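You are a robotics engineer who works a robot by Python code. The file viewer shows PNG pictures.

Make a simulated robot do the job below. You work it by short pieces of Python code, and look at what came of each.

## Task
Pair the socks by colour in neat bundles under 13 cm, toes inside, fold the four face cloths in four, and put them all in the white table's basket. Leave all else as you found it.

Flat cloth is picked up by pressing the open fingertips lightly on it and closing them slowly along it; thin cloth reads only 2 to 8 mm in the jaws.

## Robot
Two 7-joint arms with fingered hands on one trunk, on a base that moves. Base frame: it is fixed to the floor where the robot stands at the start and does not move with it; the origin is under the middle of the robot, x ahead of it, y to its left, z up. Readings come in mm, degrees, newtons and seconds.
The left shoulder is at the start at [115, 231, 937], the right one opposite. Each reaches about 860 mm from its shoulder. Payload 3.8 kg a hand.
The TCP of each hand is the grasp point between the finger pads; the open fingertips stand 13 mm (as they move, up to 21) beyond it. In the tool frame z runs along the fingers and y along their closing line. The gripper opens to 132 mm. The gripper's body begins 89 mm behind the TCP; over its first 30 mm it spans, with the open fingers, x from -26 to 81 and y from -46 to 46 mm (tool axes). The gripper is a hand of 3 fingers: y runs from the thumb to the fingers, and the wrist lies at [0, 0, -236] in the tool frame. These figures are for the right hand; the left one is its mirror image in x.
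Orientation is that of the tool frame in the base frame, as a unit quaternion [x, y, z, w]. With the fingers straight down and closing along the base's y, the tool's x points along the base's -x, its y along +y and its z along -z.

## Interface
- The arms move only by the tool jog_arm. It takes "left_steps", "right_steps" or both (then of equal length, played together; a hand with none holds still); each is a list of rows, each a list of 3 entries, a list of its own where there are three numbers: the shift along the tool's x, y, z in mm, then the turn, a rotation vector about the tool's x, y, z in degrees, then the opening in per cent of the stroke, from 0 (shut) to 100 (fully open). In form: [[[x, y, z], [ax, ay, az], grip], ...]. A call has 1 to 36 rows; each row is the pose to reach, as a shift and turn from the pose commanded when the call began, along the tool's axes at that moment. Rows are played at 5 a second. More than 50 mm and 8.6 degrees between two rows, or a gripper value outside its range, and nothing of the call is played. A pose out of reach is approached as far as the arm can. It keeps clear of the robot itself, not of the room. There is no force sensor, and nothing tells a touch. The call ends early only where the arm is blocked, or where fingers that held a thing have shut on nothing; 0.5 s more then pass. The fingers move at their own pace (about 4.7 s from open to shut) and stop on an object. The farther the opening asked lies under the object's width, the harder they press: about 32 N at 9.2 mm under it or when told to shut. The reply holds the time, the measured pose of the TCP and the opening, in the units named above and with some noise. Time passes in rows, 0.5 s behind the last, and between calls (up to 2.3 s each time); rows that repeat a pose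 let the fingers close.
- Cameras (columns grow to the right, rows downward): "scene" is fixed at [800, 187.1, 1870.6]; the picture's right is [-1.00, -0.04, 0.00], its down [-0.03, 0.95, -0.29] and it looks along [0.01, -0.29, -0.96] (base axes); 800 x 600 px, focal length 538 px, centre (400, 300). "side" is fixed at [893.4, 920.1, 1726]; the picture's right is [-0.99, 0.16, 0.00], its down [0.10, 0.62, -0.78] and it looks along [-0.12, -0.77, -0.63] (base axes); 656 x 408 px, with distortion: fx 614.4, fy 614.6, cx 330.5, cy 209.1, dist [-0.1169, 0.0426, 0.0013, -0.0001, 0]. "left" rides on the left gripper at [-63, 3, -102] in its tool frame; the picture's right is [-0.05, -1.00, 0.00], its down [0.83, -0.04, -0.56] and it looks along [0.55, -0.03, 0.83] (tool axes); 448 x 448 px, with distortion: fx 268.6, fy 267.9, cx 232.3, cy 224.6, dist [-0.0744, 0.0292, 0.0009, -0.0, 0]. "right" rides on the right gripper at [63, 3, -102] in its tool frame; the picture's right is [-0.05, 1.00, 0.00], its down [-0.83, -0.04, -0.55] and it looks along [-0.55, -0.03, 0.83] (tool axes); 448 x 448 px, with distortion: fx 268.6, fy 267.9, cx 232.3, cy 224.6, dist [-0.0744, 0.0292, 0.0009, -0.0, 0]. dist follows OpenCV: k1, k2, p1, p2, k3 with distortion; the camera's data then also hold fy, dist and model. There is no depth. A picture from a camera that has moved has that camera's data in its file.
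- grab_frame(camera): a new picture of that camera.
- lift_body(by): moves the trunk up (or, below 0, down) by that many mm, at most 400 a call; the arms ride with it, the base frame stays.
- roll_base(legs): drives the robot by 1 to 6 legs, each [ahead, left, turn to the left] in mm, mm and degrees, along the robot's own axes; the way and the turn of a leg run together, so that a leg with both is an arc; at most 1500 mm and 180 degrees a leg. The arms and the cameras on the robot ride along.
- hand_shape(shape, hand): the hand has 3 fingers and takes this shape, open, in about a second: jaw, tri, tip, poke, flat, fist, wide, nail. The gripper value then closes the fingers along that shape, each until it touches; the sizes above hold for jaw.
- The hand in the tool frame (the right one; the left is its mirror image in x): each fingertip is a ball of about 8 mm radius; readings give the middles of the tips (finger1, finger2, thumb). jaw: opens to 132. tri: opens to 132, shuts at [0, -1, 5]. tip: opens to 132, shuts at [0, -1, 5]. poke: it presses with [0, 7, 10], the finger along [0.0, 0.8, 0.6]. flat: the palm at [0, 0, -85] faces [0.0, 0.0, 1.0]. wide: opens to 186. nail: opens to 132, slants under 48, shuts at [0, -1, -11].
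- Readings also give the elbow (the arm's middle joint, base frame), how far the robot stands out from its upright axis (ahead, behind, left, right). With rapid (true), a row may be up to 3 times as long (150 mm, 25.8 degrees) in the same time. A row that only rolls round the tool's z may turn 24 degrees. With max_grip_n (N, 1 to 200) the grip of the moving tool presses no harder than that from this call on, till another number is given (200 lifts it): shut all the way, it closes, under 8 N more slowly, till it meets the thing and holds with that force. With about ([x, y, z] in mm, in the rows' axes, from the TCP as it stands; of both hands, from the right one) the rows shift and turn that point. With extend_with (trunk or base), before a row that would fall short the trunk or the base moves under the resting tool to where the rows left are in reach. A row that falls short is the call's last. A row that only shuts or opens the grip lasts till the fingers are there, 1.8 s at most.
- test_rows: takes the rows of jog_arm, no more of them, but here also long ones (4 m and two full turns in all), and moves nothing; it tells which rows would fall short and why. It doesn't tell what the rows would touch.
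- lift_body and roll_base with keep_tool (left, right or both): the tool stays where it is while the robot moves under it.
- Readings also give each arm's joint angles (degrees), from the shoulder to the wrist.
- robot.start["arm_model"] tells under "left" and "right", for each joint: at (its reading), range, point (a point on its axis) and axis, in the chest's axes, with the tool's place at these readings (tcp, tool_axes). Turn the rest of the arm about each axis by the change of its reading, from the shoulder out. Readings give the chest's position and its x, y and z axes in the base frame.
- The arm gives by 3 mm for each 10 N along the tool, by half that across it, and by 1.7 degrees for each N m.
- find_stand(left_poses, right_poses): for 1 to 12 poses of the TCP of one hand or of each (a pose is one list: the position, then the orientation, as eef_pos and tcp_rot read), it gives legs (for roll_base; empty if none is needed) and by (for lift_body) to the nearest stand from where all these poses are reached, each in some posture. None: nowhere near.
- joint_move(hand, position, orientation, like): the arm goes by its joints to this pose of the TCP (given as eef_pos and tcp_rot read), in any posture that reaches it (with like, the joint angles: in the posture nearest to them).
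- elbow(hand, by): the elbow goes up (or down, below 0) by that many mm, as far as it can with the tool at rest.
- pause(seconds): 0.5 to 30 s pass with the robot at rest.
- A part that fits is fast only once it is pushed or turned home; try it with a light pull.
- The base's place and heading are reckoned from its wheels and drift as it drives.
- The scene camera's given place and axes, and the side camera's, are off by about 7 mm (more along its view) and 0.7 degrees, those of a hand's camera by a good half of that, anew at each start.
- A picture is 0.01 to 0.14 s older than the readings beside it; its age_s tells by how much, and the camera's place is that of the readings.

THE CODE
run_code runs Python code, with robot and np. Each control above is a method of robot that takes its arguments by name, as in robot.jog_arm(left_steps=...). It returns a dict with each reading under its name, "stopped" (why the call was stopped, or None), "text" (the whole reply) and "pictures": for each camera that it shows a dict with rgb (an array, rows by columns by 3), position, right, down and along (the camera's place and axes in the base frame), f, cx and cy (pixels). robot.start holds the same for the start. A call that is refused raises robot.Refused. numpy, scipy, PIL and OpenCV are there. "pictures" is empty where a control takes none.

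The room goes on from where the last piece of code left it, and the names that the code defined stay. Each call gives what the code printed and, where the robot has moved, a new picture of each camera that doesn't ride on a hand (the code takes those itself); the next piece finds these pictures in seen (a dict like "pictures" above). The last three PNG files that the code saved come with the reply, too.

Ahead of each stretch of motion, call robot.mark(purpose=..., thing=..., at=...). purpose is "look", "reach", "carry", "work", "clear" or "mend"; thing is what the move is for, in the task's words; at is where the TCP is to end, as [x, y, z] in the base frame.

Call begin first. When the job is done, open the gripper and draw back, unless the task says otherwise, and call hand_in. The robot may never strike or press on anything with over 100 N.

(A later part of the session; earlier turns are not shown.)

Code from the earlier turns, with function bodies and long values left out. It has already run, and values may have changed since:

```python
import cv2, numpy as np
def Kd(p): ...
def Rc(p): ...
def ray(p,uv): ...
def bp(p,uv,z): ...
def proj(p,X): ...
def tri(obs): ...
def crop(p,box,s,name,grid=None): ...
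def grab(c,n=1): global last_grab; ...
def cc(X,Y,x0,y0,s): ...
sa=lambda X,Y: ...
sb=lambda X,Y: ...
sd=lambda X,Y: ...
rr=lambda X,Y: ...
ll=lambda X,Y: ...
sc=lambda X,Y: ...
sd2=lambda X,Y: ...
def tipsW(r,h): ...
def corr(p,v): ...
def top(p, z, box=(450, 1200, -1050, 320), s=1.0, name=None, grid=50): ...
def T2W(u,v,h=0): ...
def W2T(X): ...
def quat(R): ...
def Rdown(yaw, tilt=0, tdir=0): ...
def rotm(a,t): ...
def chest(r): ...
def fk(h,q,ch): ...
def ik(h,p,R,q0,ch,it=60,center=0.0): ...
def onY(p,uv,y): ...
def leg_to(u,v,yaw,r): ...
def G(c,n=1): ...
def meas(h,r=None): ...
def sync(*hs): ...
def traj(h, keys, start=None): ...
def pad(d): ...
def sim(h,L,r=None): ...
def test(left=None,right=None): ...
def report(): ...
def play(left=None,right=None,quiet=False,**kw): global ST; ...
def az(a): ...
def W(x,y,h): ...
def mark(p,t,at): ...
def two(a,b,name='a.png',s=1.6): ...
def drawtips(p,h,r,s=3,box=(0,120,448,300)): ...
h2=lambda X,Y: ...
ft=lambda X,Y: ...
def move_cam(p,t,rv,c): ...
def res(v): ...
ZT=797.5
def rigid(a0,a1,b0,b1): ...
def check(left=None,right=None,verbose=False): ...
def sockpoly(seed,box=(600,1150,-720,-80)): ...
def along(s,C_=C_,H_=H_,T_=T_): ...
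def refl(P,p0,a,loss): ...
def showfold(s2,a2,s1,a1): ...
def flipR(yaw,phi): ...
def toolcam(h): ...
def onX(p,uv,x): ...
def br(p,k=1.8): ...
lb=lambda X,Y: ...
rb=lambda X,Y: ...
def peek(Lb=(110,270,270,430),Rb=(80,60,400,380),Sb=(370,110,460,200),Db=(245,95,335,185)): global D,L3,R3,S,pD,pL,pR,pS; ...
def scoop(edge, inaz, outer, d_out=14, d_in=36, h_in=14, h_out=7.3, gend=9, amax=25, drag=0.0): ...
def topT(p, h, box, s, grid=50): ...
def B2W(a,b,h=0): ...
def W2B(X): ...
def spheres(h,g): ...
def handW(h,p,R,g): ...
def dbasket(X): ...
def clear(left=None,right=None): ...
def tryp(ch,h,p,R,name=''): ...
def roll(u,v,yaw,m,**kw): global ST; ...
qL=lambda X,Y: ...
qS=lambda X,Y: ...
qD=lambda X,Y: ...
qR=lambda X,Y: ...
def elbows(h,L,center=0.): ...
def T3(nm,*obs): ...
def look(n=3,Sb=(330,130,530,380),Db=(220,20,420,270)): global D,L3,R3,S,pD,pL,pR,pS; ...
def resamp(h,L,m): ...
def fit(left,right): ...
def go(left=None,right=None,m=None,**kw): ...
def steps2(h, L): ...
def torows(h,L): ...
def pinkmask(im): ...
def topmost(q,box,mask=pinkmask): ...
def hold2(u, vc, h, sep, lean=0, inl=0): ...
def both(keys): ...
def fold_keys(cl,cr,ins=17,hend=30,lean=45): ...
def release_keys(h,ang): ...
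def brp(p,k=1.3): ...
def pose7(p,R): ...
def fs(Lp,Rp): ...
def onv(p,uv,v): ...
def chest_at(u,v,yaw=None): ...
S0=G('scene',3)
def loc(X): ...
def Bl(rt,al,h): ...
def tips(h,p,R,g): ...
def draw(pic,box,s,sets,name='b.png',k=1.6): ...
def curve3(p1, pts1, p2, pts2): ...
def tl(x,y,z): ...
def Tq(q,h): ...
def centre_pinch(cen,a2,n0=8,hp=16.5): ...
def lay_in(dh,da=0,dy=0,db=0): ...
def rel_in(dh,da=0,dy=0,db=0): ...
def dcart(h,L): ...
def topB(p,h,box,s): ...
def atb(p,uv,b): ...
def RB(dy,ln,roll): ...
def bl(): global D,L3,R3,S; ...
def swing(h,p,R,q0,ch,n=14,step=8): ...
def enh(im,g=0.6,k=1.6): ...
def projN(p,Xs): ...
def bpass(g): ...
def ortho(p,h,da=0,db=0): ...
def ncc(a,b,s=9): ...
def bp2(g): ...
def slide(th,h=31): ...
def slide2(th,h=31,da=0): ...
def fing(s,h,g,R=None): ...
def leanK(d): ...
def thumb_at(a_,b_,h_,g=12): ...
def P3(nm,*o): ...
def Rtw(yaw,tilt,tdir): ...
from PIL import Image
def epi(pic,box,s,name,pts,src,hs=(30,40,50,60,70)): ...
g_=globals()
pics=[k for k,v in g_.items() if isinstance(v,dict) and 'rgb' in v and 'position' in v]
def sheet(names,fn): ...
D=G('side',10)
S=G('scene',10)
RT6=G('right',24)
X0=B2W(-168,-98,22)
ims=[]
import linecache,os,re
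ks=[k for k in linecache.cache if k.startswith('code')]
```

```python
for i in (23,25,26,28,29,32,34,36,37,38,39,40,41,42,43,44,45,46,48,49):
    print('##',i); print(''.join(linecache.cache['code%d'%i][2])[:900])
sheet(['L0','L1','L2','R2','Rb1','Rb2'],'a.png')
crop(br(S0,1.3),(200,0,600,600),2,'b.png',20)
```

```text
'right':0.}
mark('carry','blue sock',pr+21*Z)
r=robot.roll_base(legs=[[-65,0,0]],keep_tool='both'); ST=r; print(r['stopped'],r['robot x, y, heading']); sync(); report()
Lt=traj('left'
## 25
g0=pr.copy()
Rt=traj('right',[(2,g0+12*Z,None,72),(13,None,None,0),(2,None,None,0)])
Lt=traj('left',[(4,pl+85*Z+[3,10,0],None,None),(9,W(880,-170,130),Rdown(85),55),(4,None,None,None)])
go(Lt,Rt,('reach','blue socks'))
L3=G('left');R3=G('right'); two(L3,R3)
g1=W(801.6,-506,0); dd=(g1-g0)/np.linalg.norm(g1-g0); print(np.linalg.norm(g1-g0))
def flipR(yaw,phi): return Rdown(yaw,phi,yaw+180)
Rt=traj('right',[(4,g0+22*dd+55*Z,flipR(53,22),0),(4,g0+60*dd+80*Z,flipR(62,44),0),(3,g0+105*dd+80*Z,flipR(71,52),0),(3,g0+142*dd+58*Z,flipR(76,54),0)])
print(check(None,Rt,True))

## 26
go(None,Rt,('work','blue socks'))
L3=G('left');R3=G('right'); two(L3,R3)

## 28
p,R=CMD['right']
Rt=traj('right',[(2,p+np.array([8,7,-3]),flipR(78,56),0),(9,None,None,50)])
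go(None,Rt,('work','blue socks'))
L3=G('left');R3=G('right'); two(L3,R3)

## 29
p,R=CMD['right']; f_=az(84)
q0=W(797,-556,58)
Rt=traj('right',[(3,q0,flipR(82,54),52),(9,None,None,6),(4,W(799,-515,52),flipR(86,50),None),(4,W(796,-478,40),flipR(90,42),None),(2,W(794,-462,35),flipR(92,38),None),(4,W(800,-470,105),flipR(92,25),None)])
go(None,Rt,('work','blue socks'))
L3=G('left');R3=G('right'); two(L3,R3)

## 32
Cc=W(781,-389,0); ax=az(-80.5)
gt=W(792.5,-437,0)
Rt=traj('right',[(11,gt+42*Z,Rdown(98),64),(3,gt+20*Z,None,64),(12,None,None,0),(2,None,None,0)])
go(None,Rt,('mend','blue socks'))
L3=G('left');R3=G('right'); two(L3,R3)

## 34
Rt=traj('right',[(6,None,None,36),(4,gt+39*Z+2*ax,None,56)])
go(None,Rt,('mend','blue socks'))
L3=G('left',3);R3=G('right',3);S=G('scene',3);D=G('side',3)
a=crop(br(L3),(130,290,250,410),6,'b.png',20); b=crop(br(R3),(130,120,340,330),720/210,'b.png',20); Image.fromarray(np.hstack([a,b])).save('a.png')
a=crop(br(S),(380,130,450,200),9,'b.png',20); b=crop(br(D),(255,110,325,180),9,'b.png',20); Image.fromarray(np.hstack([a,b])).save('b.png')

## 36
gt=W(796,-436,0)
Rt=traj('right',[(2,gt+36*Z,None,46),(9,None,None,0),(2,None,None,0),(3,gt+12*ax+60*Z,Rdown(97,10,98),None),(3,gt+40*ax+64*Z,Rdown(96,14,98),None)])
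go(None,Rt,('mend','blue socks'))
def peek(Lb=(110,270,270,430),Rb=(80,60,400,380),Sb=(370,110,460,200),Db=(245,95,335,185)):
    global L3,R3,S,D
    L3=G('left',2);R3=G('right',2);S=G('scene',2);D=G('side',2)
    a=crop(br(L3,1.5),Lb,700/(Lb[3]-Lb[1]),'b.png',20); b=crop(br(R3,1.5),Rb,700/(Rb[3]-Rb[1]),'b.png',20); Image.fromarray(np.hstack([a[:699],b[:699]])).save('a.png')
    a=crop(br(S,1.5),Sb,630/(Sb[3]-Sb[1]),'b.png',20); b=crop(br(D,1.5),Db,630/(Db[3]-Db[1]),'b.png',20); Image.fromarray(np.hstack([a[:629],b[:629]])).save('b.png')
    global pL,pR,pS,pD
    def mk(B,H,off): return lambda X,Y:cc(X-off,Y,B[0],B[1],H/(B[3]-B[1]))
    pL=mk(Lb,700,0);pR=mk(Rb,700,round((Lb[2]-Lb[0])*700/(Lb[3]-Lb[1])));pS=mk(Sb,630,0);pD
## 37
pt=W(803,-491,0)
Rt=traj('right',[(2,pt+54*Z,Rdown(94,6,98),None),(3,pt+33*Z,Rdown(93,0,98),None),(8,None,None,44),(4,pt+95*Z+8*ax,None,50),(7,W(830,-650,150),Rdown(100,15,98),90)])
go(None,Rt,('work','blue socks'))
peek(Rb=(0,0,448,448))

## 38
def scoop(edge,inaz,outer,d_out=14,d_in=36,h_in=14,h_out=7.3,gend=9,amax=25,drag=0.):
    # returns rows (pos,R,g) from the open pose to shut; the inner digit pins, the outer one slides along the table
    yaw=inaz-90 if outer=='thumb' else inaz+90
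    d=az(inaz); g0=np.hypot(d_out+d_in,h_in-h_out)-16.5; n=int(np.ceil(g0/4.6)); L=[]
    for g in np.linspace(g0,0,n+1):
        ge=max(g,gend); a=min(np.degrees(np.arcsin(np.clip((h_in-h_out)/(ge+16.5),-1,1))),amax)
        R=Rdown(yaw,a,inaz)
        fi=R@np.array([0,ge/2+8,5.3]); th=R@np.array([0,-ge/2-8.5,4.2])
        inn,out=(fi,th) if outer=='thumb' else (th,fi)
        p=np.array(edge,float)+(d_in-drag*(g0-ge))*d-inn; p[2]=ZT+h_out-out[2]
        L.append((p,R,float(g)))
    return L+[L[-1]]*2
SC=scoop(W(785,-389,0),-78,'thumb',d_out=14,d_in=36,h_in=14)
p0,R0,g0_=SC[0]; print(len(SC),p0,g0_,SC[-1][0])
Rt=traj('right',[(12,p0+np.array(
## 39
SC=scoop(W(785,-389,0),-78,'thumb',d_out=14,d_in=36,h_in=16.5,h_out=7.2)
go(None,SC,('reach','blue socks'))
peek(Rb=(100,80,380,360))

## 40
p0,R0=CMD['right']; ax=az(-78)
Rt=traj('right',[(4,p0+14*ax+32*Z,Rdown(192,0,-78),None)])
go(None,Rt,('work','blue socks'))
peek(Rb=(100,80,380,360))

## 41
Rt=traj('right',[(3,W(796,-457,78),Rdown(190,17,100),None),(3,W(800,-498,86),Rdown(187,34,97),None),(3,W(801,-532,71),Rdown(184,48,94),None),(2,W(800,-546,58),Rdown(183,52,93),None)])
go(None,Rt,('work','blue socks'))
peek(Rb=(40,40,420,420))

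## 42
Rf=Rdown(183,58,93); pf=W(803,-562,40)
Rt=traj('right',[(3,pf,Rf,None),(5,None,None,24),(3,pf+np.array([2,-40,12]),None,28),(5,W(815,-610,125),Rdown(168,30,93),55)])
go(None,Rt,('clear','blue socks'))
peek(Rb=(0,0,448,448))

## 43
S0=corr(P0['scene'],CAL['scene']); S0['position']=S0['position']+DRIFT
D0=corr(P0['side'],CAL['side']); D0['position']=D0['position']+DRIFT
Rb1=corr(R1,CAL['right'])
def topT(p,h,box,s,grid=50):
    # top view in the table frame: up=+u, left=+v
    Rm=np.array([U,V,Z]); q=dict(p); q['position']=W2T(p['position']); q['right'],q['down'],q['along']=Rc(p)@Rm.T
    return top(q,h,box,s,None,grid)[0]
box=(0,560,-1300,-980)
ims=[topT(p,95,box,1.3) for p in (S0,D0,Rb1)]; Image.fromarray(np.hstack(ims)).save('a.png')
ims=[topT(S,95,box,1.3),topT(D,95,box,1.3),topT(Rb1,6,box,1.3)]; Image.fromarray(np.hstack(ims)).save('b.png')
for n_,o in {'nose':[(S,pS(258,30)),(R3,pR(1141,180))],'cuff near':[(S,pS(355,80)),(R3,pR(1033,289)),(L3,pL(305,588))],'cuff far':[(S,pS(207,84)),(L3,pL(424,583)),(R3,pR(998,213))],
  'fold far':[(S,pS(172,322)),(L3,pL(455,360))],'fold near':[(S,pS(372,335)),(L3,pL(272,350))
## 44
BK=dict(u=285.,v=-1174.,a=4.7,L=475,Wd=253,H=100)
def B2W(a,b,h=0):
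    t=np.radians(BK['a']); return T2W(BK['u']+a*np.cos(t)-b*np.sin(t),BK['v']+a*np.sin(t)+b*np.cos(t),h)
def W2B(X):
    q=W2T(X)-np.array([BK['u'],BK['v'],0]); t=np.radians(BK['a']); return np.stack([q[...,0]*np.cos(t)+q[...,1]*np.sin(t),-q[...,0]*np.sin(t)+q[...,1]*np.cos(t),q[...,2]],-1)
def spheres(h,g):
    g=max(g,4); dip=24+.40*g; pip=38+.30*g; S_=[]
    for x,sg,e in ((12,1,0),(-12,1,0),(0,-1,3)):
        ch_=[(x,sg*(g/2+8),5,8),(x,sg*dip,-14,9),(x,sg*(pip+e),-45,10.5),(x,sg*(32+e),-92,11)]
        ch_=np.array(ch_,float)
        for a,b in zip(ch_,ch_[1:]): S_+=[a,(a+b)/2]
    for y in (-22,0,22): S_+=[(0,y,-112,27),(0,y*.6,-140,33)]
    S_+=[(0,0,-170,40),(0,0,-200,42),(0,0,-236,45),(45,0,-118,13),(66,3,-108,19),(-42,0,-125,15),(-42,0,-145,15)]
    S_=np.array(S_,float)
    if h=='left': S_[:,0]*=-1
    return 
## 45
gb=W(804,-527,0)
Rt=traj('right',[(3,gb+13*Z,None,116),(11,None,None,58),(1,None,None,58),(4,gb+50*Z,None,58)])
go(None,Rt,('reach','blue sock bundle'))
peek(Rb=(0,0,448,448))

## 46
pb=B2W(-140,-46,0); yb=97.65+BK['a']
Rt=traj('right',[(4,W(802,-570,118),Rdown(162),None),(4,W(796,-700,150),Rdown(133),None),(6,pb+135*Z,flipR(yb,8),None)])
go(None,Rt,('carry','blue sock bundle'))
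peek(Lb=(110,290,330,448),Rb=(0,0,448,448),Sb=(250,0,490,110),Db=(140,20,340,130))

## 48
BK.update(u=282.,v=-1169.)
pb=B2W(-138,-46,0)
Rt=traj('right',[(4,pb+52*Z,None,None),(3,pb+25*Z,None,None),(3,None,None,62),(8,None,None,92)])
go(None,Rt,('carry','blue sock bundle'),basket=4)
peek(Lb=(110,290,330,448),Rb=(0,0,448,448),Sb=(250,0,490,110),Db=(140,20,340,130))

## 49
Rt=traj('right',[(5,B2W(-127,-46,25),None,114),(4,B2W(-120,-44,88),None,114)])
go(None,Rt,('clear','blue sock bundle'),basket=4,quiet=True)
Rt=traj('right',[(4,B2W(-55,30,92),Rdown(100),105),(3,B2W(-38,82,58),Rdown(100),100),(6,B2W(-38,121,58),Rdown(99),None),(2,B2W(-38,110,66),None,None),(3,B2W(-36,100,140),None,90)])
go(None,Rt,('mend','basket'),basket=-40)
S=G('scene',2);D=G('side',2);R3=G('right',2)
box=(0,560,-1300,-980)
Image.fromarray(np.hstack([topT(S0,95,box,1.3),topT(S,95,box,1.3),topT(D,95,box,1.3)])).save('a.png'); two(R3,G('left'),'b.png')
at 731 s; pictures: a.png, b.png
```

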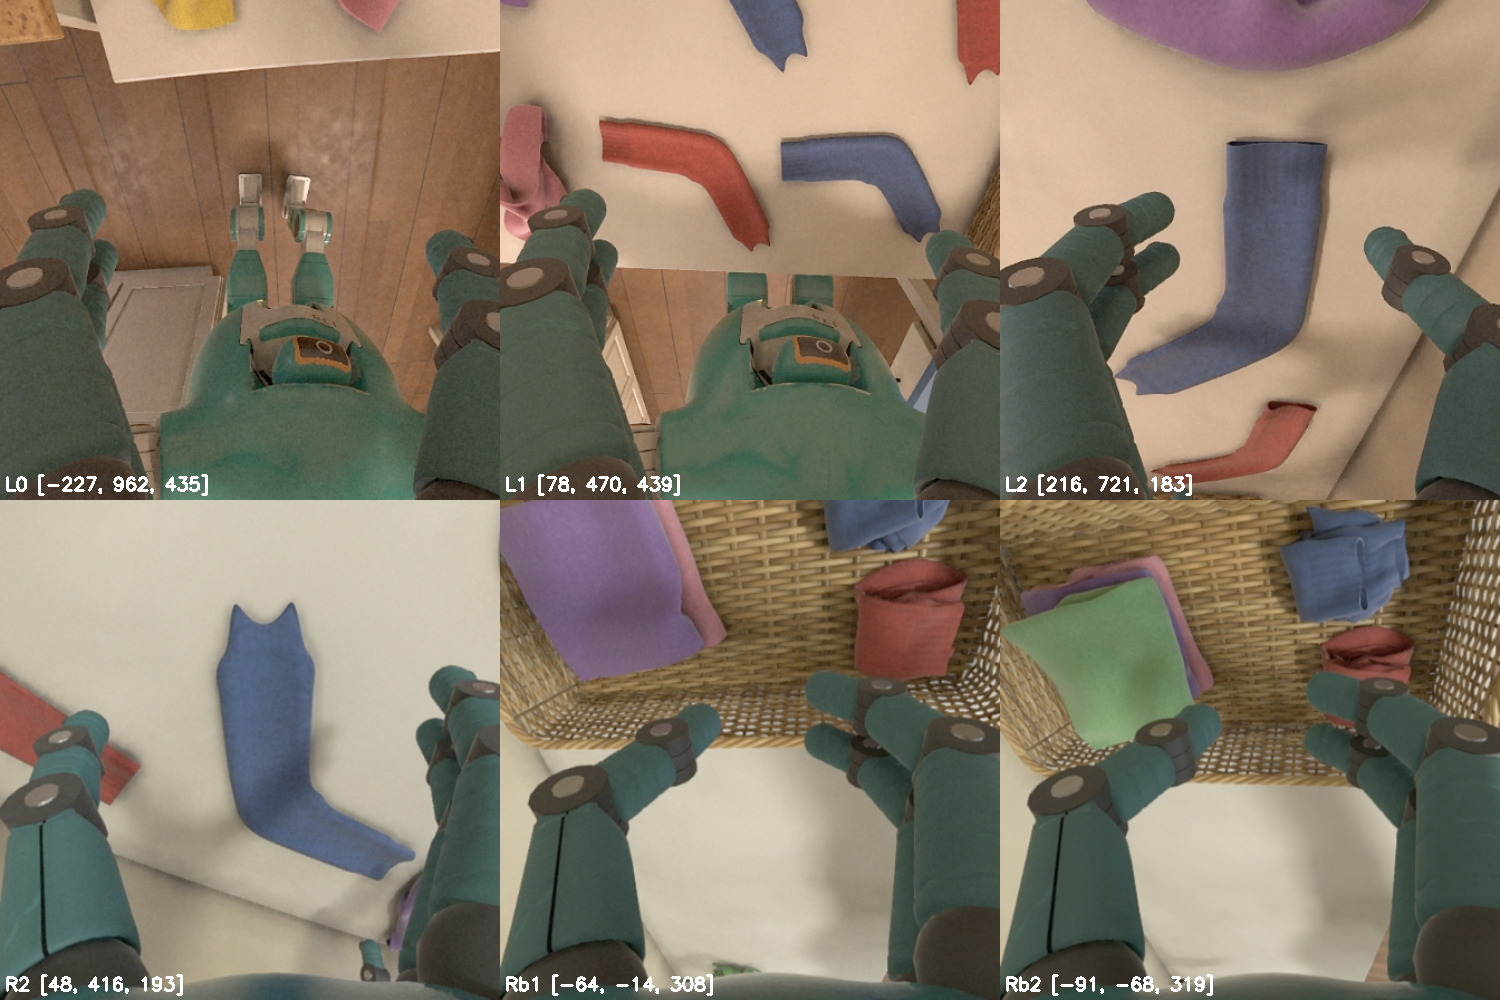

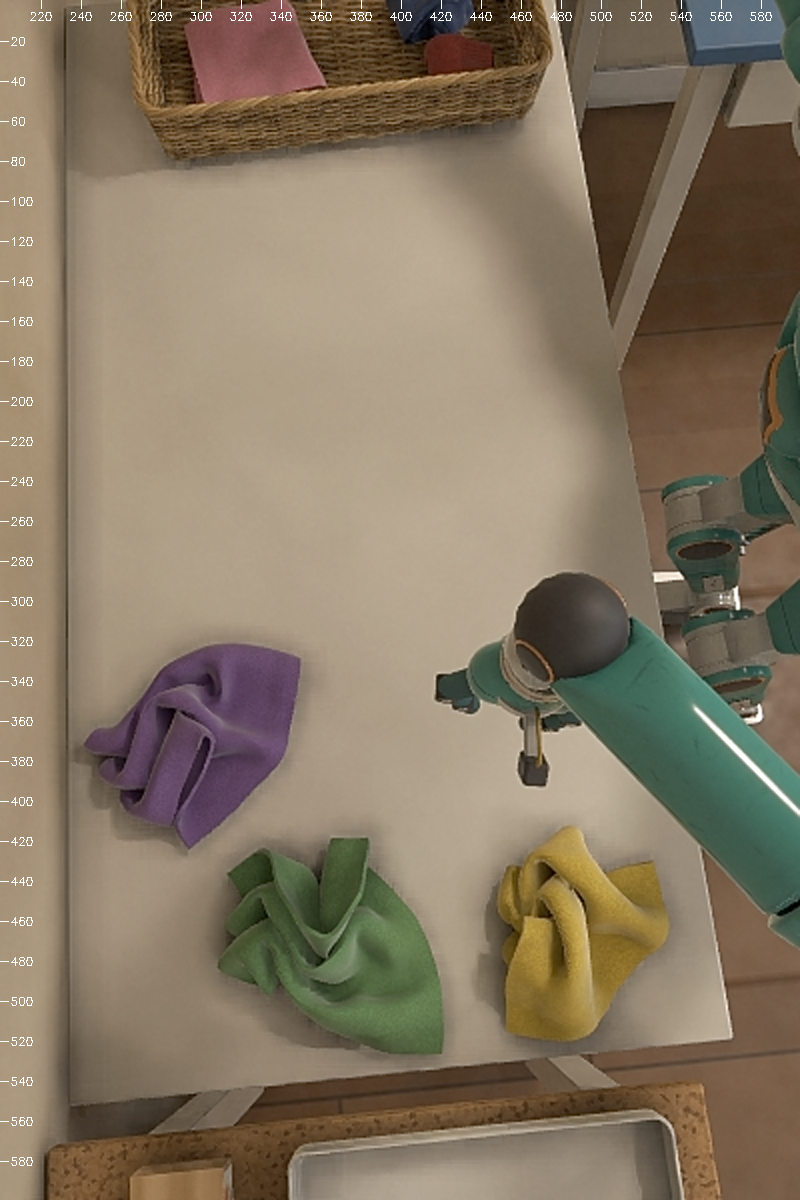

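```python
fs=sorted(os.listdir('pics'))
import json
fr=sorted([(int(f.split('_')[0]),f.split('_')[1][:-4]) for f in fs if f.endswith('.png')])
print(open('pics/000_right.json').read()[:600])
def ld(i,c):
    j=json.load(open('pics/%03d_%s.json'%(i,c))); j['rgb']=np.array(Image.open('pics/%03d_%s.png'%(i,c)).convert('RGB')); return j
last=None; RL=[]
for i,c in fr:
    if c!='right': continue
    j=json.load(open('pics/%03d_right.json'%i)); p=np.array(j['position'],float)
    if last is None or np.linalg.norm(p-last)>1.5: RL.append((i,p.round()))
    last=p
print(len(RL)); print([(i,p.tolist()) for i,p in RL[:40]])
```

```text
{"position": [238.7, -217.5, 1129.2], "right": [0.0483, 0.9989, -0.0042], "down": [0.8311, -0.0379, 0.5548], "along": [0.554, -0.0304, -0.832], "f": 268.6, "cx": 232.3, "cy": 224.6, "fy": 267.9, "dist": [-0.0744, 0.0292, 0.0009, -0.0, 0], "model": "radial", "age_s": 0.05}
151
[(0, [239.0, -218.0, 1129.0]), (28, [664.0, -680.0, 1289.0]), (37, [888.0, -407.0, 991.0]), (42, [888.0, -406.0, 913.0]), (51, [744.0, -714.0, 1014.0]), (60, [682.0, -698.0, 921.0]), (65, [681.0, -698.0, 913.0]), (71, [798.0, -482.0, 966.0]), (76, [805.0, -471.0, 962.0]), (81, [796.0, -484.0, 1022.0]), (92, [797.0, -500.0, 920.0]), (115, [798.0, -501.0, 938.0]), (129, [809.0, -562.0, 945.0]), (140, [840.0, -737.0, 1030.0]), (152, [846.0, -376.0, 917.0]), (163, [844.0, -365.0, 910.0]), (174, [854.0, -414.0, 948.0]), (185, [867.0, -625.0, 916.0]), (196, [878.0, -675.0, 1001.0]), (207, [867.0, -532.0, 913.0]), (218, [867.0, -529.0, 950.0]), (229, [806.0, -971.0, 1042.0]), (242, [804.0, -966.0, 932.0]), (257, [872.0, -816.0, 1040.0]), (267, [911.0, -645.0, 954.0]), (273, [885.0, -637.0, 1017.0]), (280, [611.0, -416.0, 971.0]), (289, [598.0, -418.0, 913.0]), (302, [766.0, -240.0, 969.0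]), (313, [759.0, -272.0, 972.0]), (324, [755.0, -313.0, 962.0]), (335, [828.0, -390.0, 974.0]), (346, [840.0, -416.0, 906.0]), (377, [794.0, -428.0, 963.0]), (388, [779.0, -389.0, 937.0]), (399, [775.0, -150.0, 889.0]), (410, [776.0, -181.0, 882.0]), (421, [753.0, -308.0, 930.0]), (432, [761.0, -213.0, 952.0]), (443, [753.0, -292.0, 957.0])]
at 731 s; pictures: none, as the robot has not moved
```

```python
def sheet2(items,fn,box=None):
    ims=[]
    for i,c in items:
        p=ld(i,c); im=br(p,1.5)
        if box: im=im[box[1]:box[3],box[0]:box[2]]
        im=np.ascontiguousarray(cv2.resize(im,(520,520),interpolation=cv2.INTER_CUBIC))
        cv2.putText(im,'%d %s'%(i,np.round(p['position']).astype(int).tolist()),(5,510),0,.6,(255,255,255),2); ims.append(im)
    while len(ims)%3: ims.append(np.zeros_like(ims[0]))
    Image.fromarray(np.vstack([np.hstack(ims[i:i+3]) for i in range(0,len(ims),3)])).save(fn)
sheet2([(i,'right') for i in (65,71,76,81,92,115)],'a.png')
sheet2([(i,'right') for i in (129,140,152,163,174,185)],'b.png')
sheet2([(i,'right') for i in (196,207,218,229,242,257)],'c.png')
```

```text
at 731 s; pictures: a.png, b.png, c.png
```

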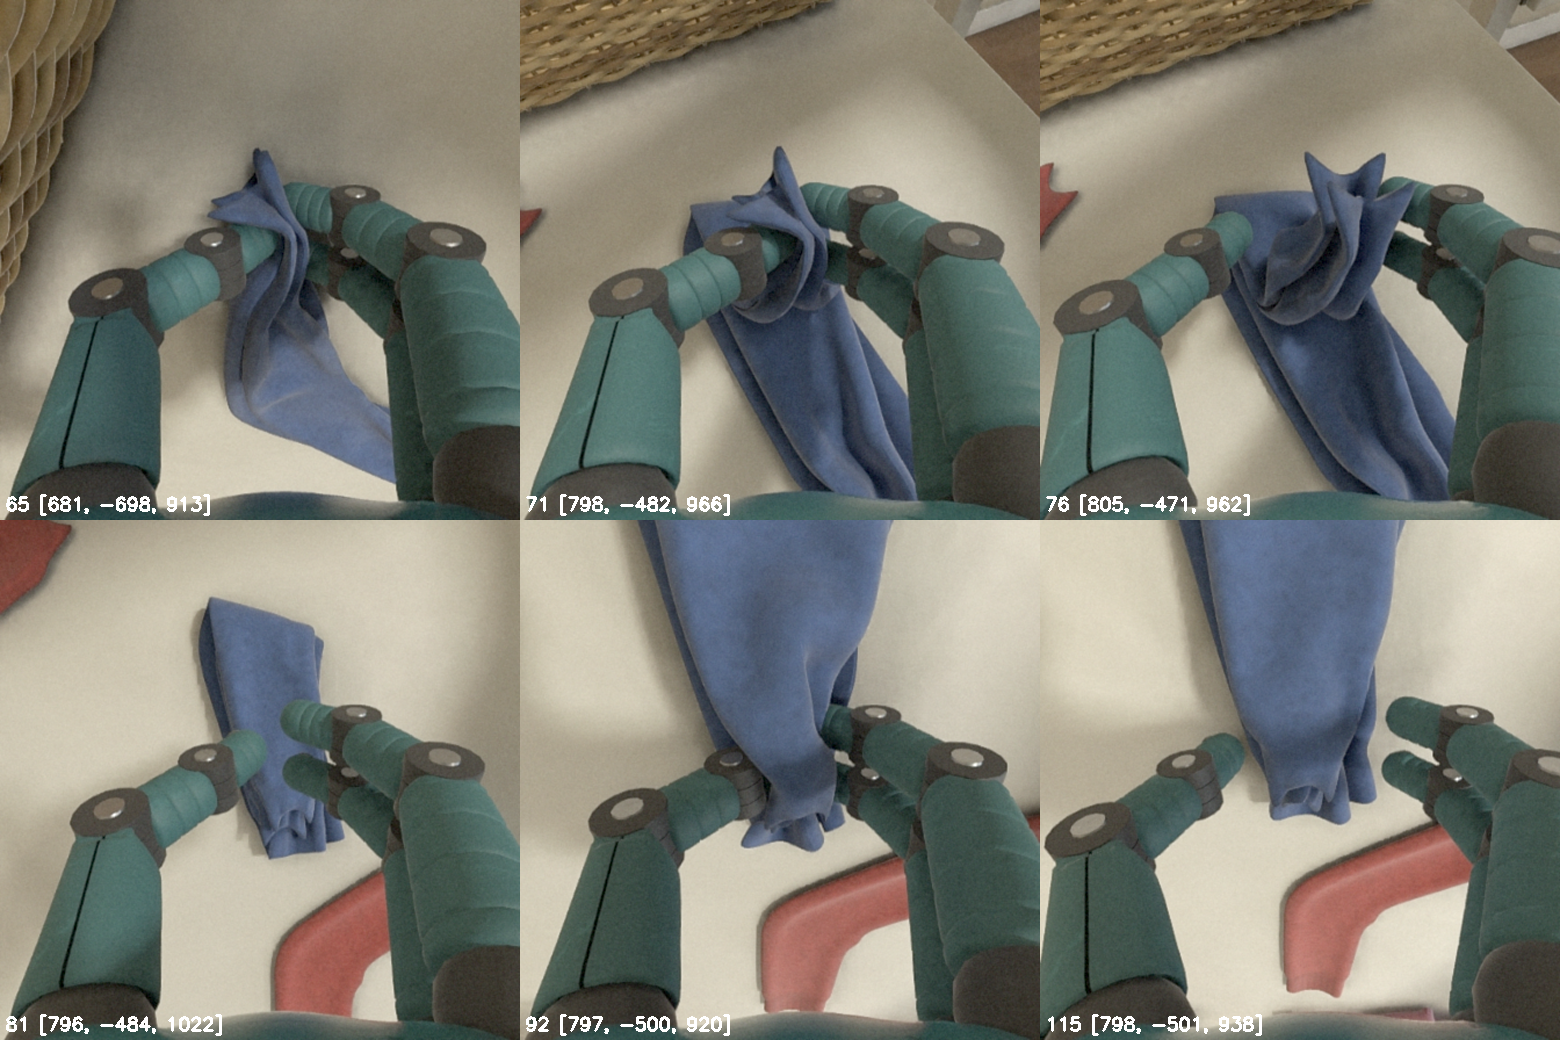

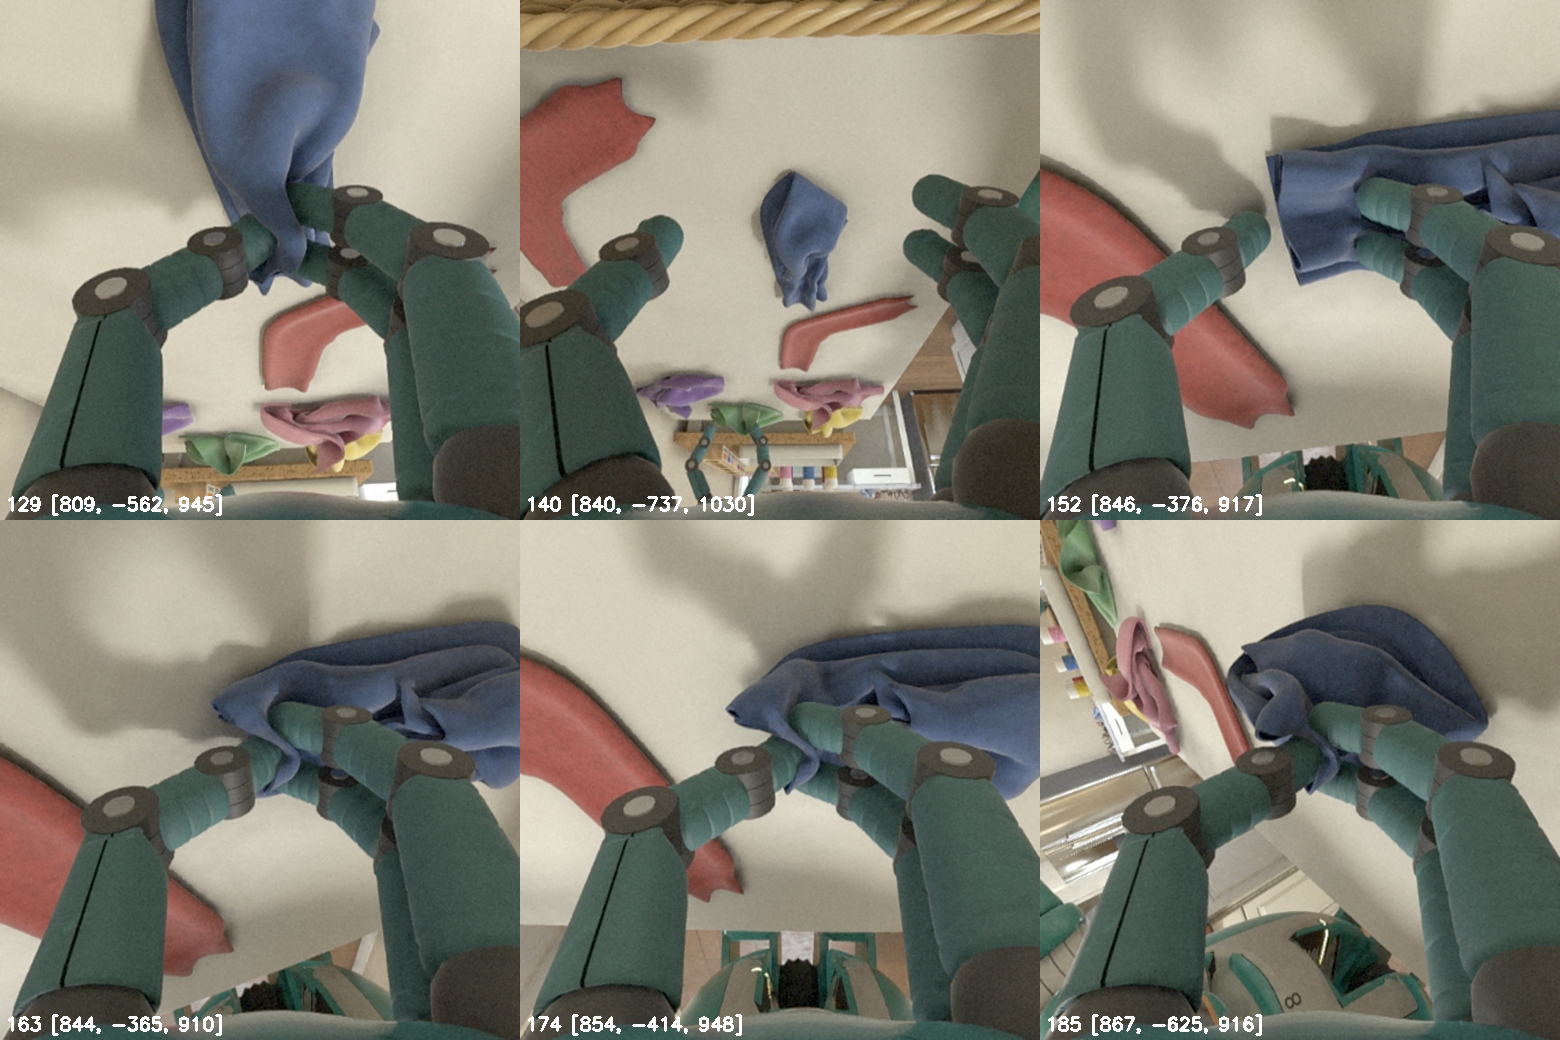

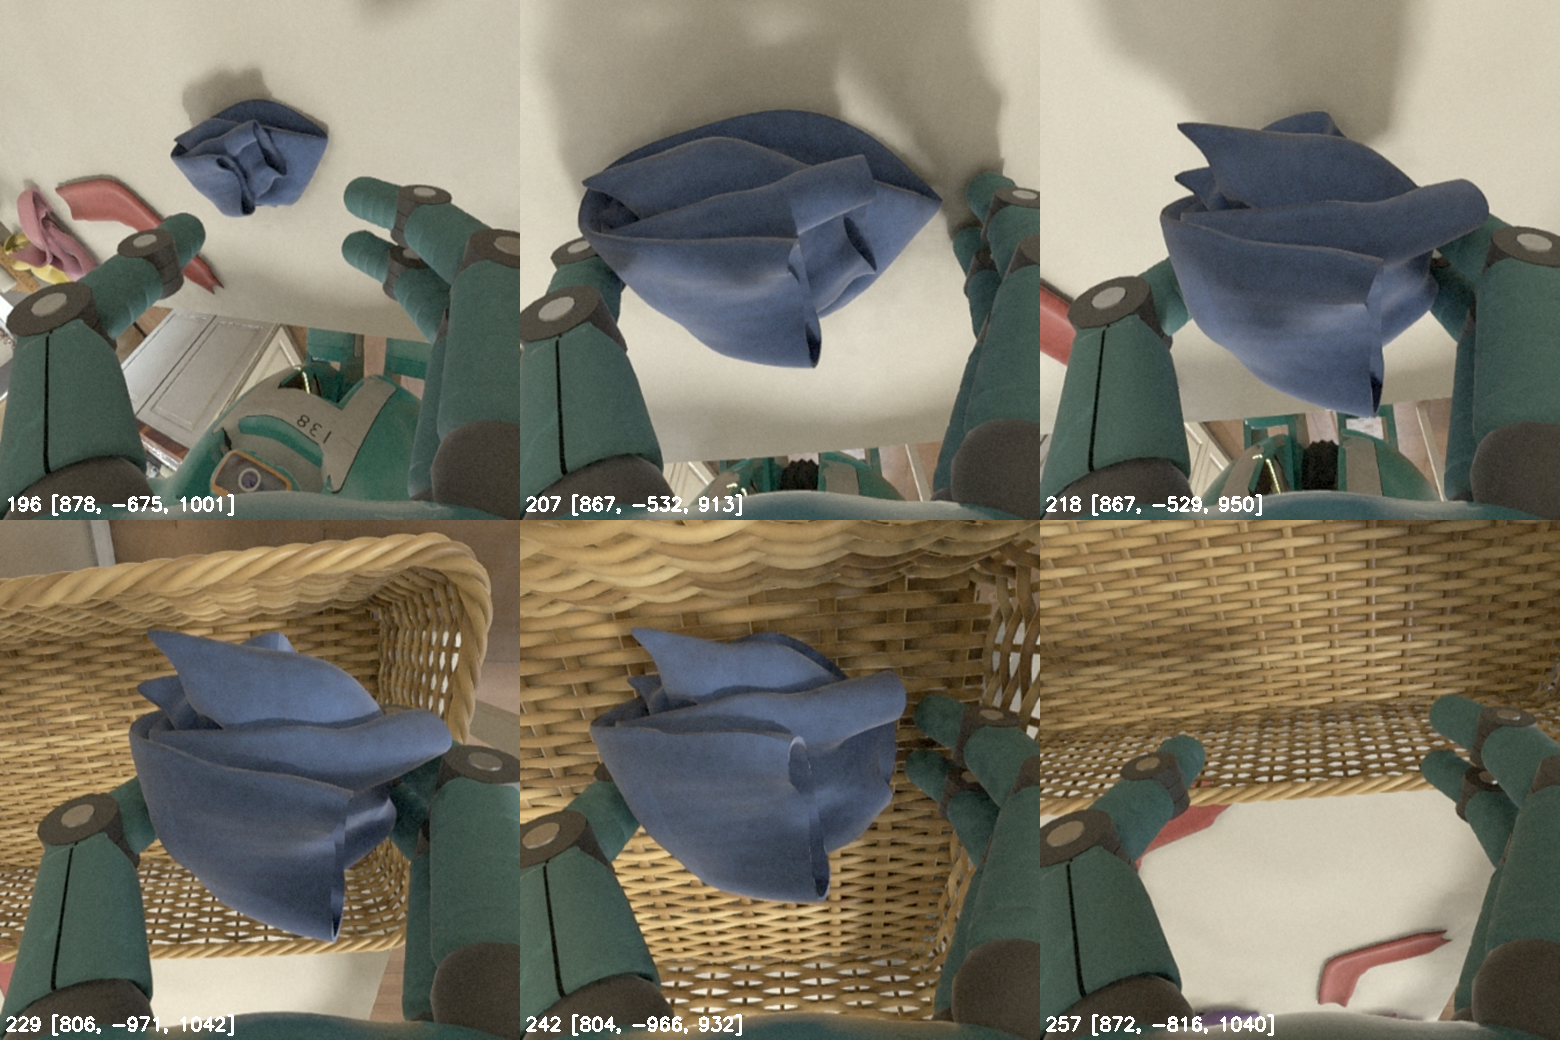

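```python
print([(i,p.tolist()) for i,p in RL[26:90]])
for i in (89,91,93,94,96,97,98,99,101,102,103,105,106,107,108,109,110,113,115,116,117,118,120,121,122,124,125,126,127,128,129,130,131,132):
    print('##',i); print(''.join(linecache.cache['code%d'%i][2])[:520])
```

```text
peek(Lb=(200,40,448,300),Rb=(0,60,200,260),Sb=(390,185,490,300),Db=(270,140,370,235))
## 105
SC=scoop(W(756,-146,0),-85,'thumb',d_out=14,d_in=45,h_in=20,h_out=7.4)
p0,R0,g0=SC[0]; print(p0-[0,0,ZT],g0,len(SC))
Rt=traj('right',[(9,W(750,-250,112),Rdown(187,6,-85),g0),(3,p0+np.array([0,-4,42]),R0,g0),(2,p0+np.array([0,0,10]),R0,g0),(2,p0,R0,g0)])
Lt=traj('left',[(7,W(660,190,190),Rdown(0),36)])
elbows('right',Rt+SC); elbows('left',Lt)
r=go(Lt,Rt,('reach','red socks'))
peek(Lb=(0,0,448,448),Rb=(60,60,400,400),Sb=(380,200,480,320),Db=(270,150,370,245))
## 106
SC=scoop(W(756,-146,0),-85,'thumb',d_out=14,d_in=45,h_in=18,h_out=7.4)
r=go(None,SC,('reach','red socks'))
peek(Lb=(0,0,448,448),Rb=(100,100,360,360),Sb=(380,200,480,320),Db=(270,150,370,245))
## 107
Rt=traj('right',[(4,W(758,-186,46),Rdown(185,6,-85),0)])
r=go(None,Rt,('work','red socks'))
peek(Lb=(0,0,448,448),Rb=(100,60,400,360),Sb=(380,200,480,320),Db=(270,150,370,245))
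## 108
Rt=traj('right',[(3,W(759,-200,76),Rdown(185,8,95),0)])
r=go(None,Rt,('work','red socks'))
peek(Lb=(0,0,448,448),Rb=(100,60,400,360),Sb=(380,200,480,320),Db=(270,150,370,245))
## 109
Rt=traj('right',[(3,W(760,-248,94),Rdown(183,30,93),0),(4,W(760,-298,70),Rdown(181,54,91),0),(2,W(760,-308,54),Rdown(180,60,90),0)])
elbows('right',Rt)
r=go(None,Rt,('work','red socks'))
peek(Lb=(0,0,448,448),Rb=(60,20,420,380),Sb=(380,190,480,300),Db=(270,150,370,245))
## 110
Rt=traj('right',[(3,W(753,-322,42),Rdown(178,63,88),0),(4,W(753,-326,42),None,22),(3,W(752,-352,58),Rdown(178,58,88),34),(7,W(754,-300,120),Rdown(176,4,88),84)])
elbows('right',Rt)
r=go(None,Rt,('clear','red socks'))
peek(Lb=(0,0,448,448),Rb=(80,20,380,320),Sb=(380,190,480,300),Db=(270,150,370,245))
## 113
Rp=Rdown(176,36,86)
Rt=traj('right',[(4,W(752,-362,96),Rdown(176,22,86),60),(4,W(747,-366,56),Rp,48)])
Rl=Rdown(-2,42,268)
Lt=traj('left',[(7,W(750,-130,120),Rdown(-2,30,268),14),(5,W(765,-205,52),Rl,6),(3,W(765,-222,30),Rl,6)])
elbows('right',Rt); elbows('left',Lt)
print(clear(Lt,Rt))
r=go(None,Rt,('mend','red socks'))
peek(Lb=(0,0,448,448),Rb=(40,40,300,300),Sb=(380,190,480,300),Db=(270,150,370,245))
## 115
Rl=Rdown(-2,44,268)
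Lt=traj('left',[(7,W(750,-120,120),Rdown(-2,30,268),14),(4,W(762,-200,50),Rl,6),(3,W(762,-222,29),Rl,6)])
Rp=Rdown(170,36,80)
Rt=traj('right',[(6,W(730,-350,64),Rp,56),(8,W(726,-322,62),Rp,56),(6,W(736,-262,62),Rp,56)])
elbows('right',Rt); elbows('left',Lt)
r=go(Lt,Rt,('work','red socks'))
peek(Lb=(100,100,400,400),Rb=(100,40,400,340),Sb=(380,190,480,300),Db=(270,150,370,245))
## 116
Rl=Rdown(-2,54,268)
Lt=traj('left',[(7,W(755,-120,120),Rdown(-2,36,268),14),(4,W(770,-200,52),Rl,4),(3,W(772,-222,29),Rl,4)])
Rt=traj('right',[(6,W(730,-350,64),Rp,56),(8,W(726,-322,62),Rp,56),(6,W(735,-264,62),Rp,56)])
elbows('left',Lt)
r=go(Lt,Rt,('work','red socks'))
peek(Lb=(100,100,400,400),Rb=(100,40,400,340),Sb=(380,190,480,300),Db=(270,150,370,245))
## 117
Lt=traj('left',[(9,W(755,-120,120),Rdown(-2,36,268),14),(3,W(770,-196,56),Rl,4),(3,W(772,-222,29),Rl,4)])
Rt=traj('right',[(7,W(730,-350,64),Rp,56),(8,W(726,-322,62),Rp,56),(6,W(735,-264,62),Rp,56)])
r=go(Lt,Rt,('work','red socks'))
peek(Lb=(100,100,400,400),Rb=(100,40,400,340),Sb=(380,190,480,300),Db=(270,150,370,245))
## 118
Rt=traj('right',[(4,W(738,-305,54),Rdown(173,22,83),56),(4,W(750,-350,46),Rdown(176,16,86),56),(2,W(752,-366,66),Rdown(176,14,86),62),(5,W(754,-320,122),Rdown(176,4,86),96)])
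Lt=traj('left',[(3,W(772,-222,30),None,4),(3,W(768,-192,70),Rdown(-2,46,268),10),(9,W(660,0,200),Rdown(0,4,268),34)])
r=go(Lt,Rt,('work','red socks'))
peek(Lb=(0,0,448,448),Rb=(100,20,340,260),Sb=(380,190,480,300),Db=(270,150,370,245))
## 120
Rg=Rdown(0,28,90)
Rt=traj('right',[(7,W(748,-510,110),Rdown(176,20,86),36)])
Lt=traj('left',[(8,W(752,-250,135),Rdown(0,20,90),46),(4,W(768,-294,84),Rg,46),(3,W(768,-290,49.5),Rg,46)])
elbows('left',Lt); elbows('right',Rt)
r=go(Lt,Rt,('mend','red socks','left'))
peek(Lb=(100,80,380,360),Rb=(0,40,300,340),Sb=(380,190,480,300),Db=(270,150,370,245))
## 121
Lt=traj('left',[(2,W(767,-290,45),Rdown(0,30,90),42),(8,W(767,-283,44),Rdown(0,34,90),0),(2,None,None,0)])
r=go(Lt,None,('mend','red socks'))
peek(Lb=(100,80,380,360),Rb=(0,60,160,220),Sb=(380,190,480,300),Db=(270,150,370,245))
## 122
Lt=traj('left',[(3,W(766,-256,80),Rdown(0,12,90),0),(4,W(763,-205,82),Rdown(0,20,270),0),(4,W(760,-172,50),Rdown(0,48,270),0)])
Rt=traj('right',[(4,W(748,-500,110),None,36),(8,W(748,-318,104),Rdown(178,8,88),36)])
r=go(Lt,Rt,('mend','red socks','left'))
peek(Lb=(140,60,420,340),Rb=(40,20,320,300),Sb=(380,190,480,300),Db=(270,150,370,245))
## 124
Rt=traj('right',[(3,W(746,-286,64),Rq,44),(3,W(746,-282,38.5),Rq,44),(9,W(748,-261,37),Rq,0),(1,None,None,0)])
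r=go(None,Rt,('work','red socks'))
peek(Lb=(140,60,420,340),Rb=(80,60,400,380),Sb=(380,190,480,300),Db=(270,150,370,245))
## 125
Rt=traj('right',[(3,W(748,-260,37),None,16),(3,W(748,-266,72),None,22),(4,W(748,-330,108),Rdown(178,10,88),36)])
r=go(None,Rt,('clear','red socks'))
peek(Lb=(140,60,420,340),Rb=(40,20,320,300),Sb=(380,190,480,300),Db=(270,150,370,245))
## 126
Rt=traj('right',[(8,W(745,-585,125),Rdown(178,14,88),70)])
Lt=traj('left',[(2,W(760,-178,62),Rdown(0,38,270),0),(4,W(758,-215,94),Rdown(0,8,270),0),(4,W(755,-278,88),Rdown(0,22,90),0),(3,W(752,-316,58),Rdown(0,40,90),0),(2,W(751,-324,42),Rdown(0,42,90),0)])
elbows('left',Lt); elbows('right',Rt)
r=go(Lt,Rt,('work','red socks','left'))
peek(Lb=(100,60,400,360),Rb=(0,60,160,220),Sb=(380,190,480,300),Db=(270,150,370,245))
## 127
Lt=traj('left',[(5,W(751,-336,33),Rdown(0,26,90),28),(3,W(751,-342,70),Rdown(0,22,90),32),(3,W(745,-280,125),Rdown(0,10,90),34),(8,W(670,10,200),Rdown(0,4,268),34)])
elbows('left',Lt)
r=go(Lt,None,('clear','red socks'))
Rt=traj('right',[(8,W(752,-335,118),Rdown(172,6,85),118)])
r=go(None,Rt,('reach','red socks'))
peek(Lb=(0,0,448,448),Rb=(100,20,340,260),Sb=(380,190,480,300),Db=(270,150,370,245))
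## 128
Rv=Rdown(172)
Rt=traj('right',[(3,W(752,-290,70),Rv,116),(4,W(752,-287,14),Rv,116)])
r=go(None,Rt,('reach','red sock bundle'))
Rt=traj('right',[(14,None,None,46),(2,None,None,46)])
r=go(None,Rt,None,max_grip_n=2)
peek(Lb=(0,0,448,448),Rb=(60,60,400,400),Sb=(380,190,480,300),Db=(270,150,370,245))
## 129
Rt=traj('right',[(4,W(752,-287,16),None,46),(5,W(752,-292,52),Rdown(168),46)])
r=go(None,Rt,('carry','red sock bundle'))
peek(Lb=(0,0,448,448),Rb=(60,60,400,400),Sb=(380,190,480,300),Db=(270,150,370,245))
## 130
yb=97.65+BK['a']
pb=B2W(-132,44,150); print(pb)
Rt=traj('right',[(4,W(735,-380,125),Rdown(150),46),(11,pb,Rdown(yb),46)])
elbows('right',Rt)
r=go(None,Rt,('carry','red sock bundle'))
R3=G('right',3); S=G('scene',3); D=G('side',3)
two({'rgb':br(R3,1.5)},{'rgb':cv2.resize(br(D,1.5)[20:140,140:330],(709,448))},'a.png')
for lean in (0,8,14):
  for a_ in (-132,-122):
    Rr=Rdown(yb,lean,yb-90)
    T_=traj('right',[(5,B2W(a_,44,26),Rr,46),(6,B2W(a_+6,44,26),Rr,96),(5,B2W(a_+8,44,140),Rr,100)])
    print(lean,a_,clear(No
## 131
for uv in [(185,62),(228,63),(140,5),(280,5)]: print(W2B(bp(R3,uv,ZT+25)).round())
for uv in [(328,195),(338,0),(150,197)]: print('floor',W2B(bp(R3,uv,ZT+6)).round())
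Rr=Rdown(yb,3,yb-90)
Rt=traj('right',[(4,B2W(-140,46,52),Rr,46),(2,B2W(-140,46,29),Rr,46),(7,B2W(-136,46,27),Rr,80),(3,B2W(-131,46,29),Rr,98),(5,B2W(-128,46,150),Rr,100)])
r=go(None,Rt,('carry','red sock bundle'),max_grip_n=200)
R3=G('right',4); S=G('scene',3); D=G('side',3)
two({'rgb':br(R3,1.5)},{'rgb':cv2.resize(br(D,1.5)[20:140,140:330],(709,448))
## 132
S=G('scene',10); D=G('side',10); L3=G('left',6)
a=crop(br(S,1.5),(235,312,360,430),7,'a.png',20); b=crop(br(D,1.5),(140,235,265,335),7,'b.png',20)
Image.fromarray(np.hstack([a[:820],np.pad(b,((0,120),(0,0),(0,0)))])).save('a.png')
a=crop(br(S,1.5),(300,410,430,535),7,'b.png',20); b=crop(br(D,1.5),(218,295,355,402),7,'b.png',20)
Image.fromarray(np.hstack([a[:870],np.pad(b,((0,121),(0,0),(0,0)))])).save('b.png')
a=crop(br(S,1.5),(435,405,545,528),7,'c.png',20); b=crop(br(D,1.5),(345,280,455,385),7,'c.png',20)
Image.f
at 731 s; pictures: none, as the robot has not moved
```

```python
ids=[i for i,p in RL[26:90]]
print([(i,p.astype(int).tolist()) for i,p in RL[48:80]])
k=[n for n,(i,p) in enumerate(RL) if n>30 and p[1]<-800][0]; print(k,RL[k])
sel=[i for i,p in RL[k-17:k+1]]
sheet2([(i,'right') for i in sel[:6]],'a.png'); sheet2([(i,'right') for i in sel[6:12]],'b.png'); sheet2([(i,'right') for i in sel[12:]],'c.png')
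```

```text
[(552, [780, -596, 1029]), (675, [818, -137, 918]), (686, [818, -133, 908]), (697, [820, -173, 945]), (708, [824, -212, 975]), (719, [823, -398, 900]), (730, [817, -315, 1018]), (756, [806, -433, 934]), (777, [786, -336, 941]), (788, [815, -335, 1022]), (817, [808, -553, 1002]), (839, [810, -337, 1002]), (850, [811, -279, 935]), (861, [810, -353, 1006]), (872, [807, -615, 1020]), (885, [813, -358, 1016]), (898, [814, -299, 914]), (909, [813, -308, 952]), (918, [783, -867, 1049]), (930, [781, -865, 1049]), (1004, [804, -639, 984]), (1023, [721, -346, 1153]), (1034, [768, -259, 1119]), (1041, [775, -254, 1118]), (1050, [854, -490, 1046]), (1091, [903, -398, 1007]), (1098, [907, -391, 1002]), (1105, [755, -467, 1222]), (1121, [930, -451, 1029]), (1132, [732, -473, 897]), (1143, [907, -299, 1000]), (1157, [906, -277, 918])]
66 (918, array([ 783., -867., 1049.]))
at 731 s; pictures: a.png, b.png, c.png
```

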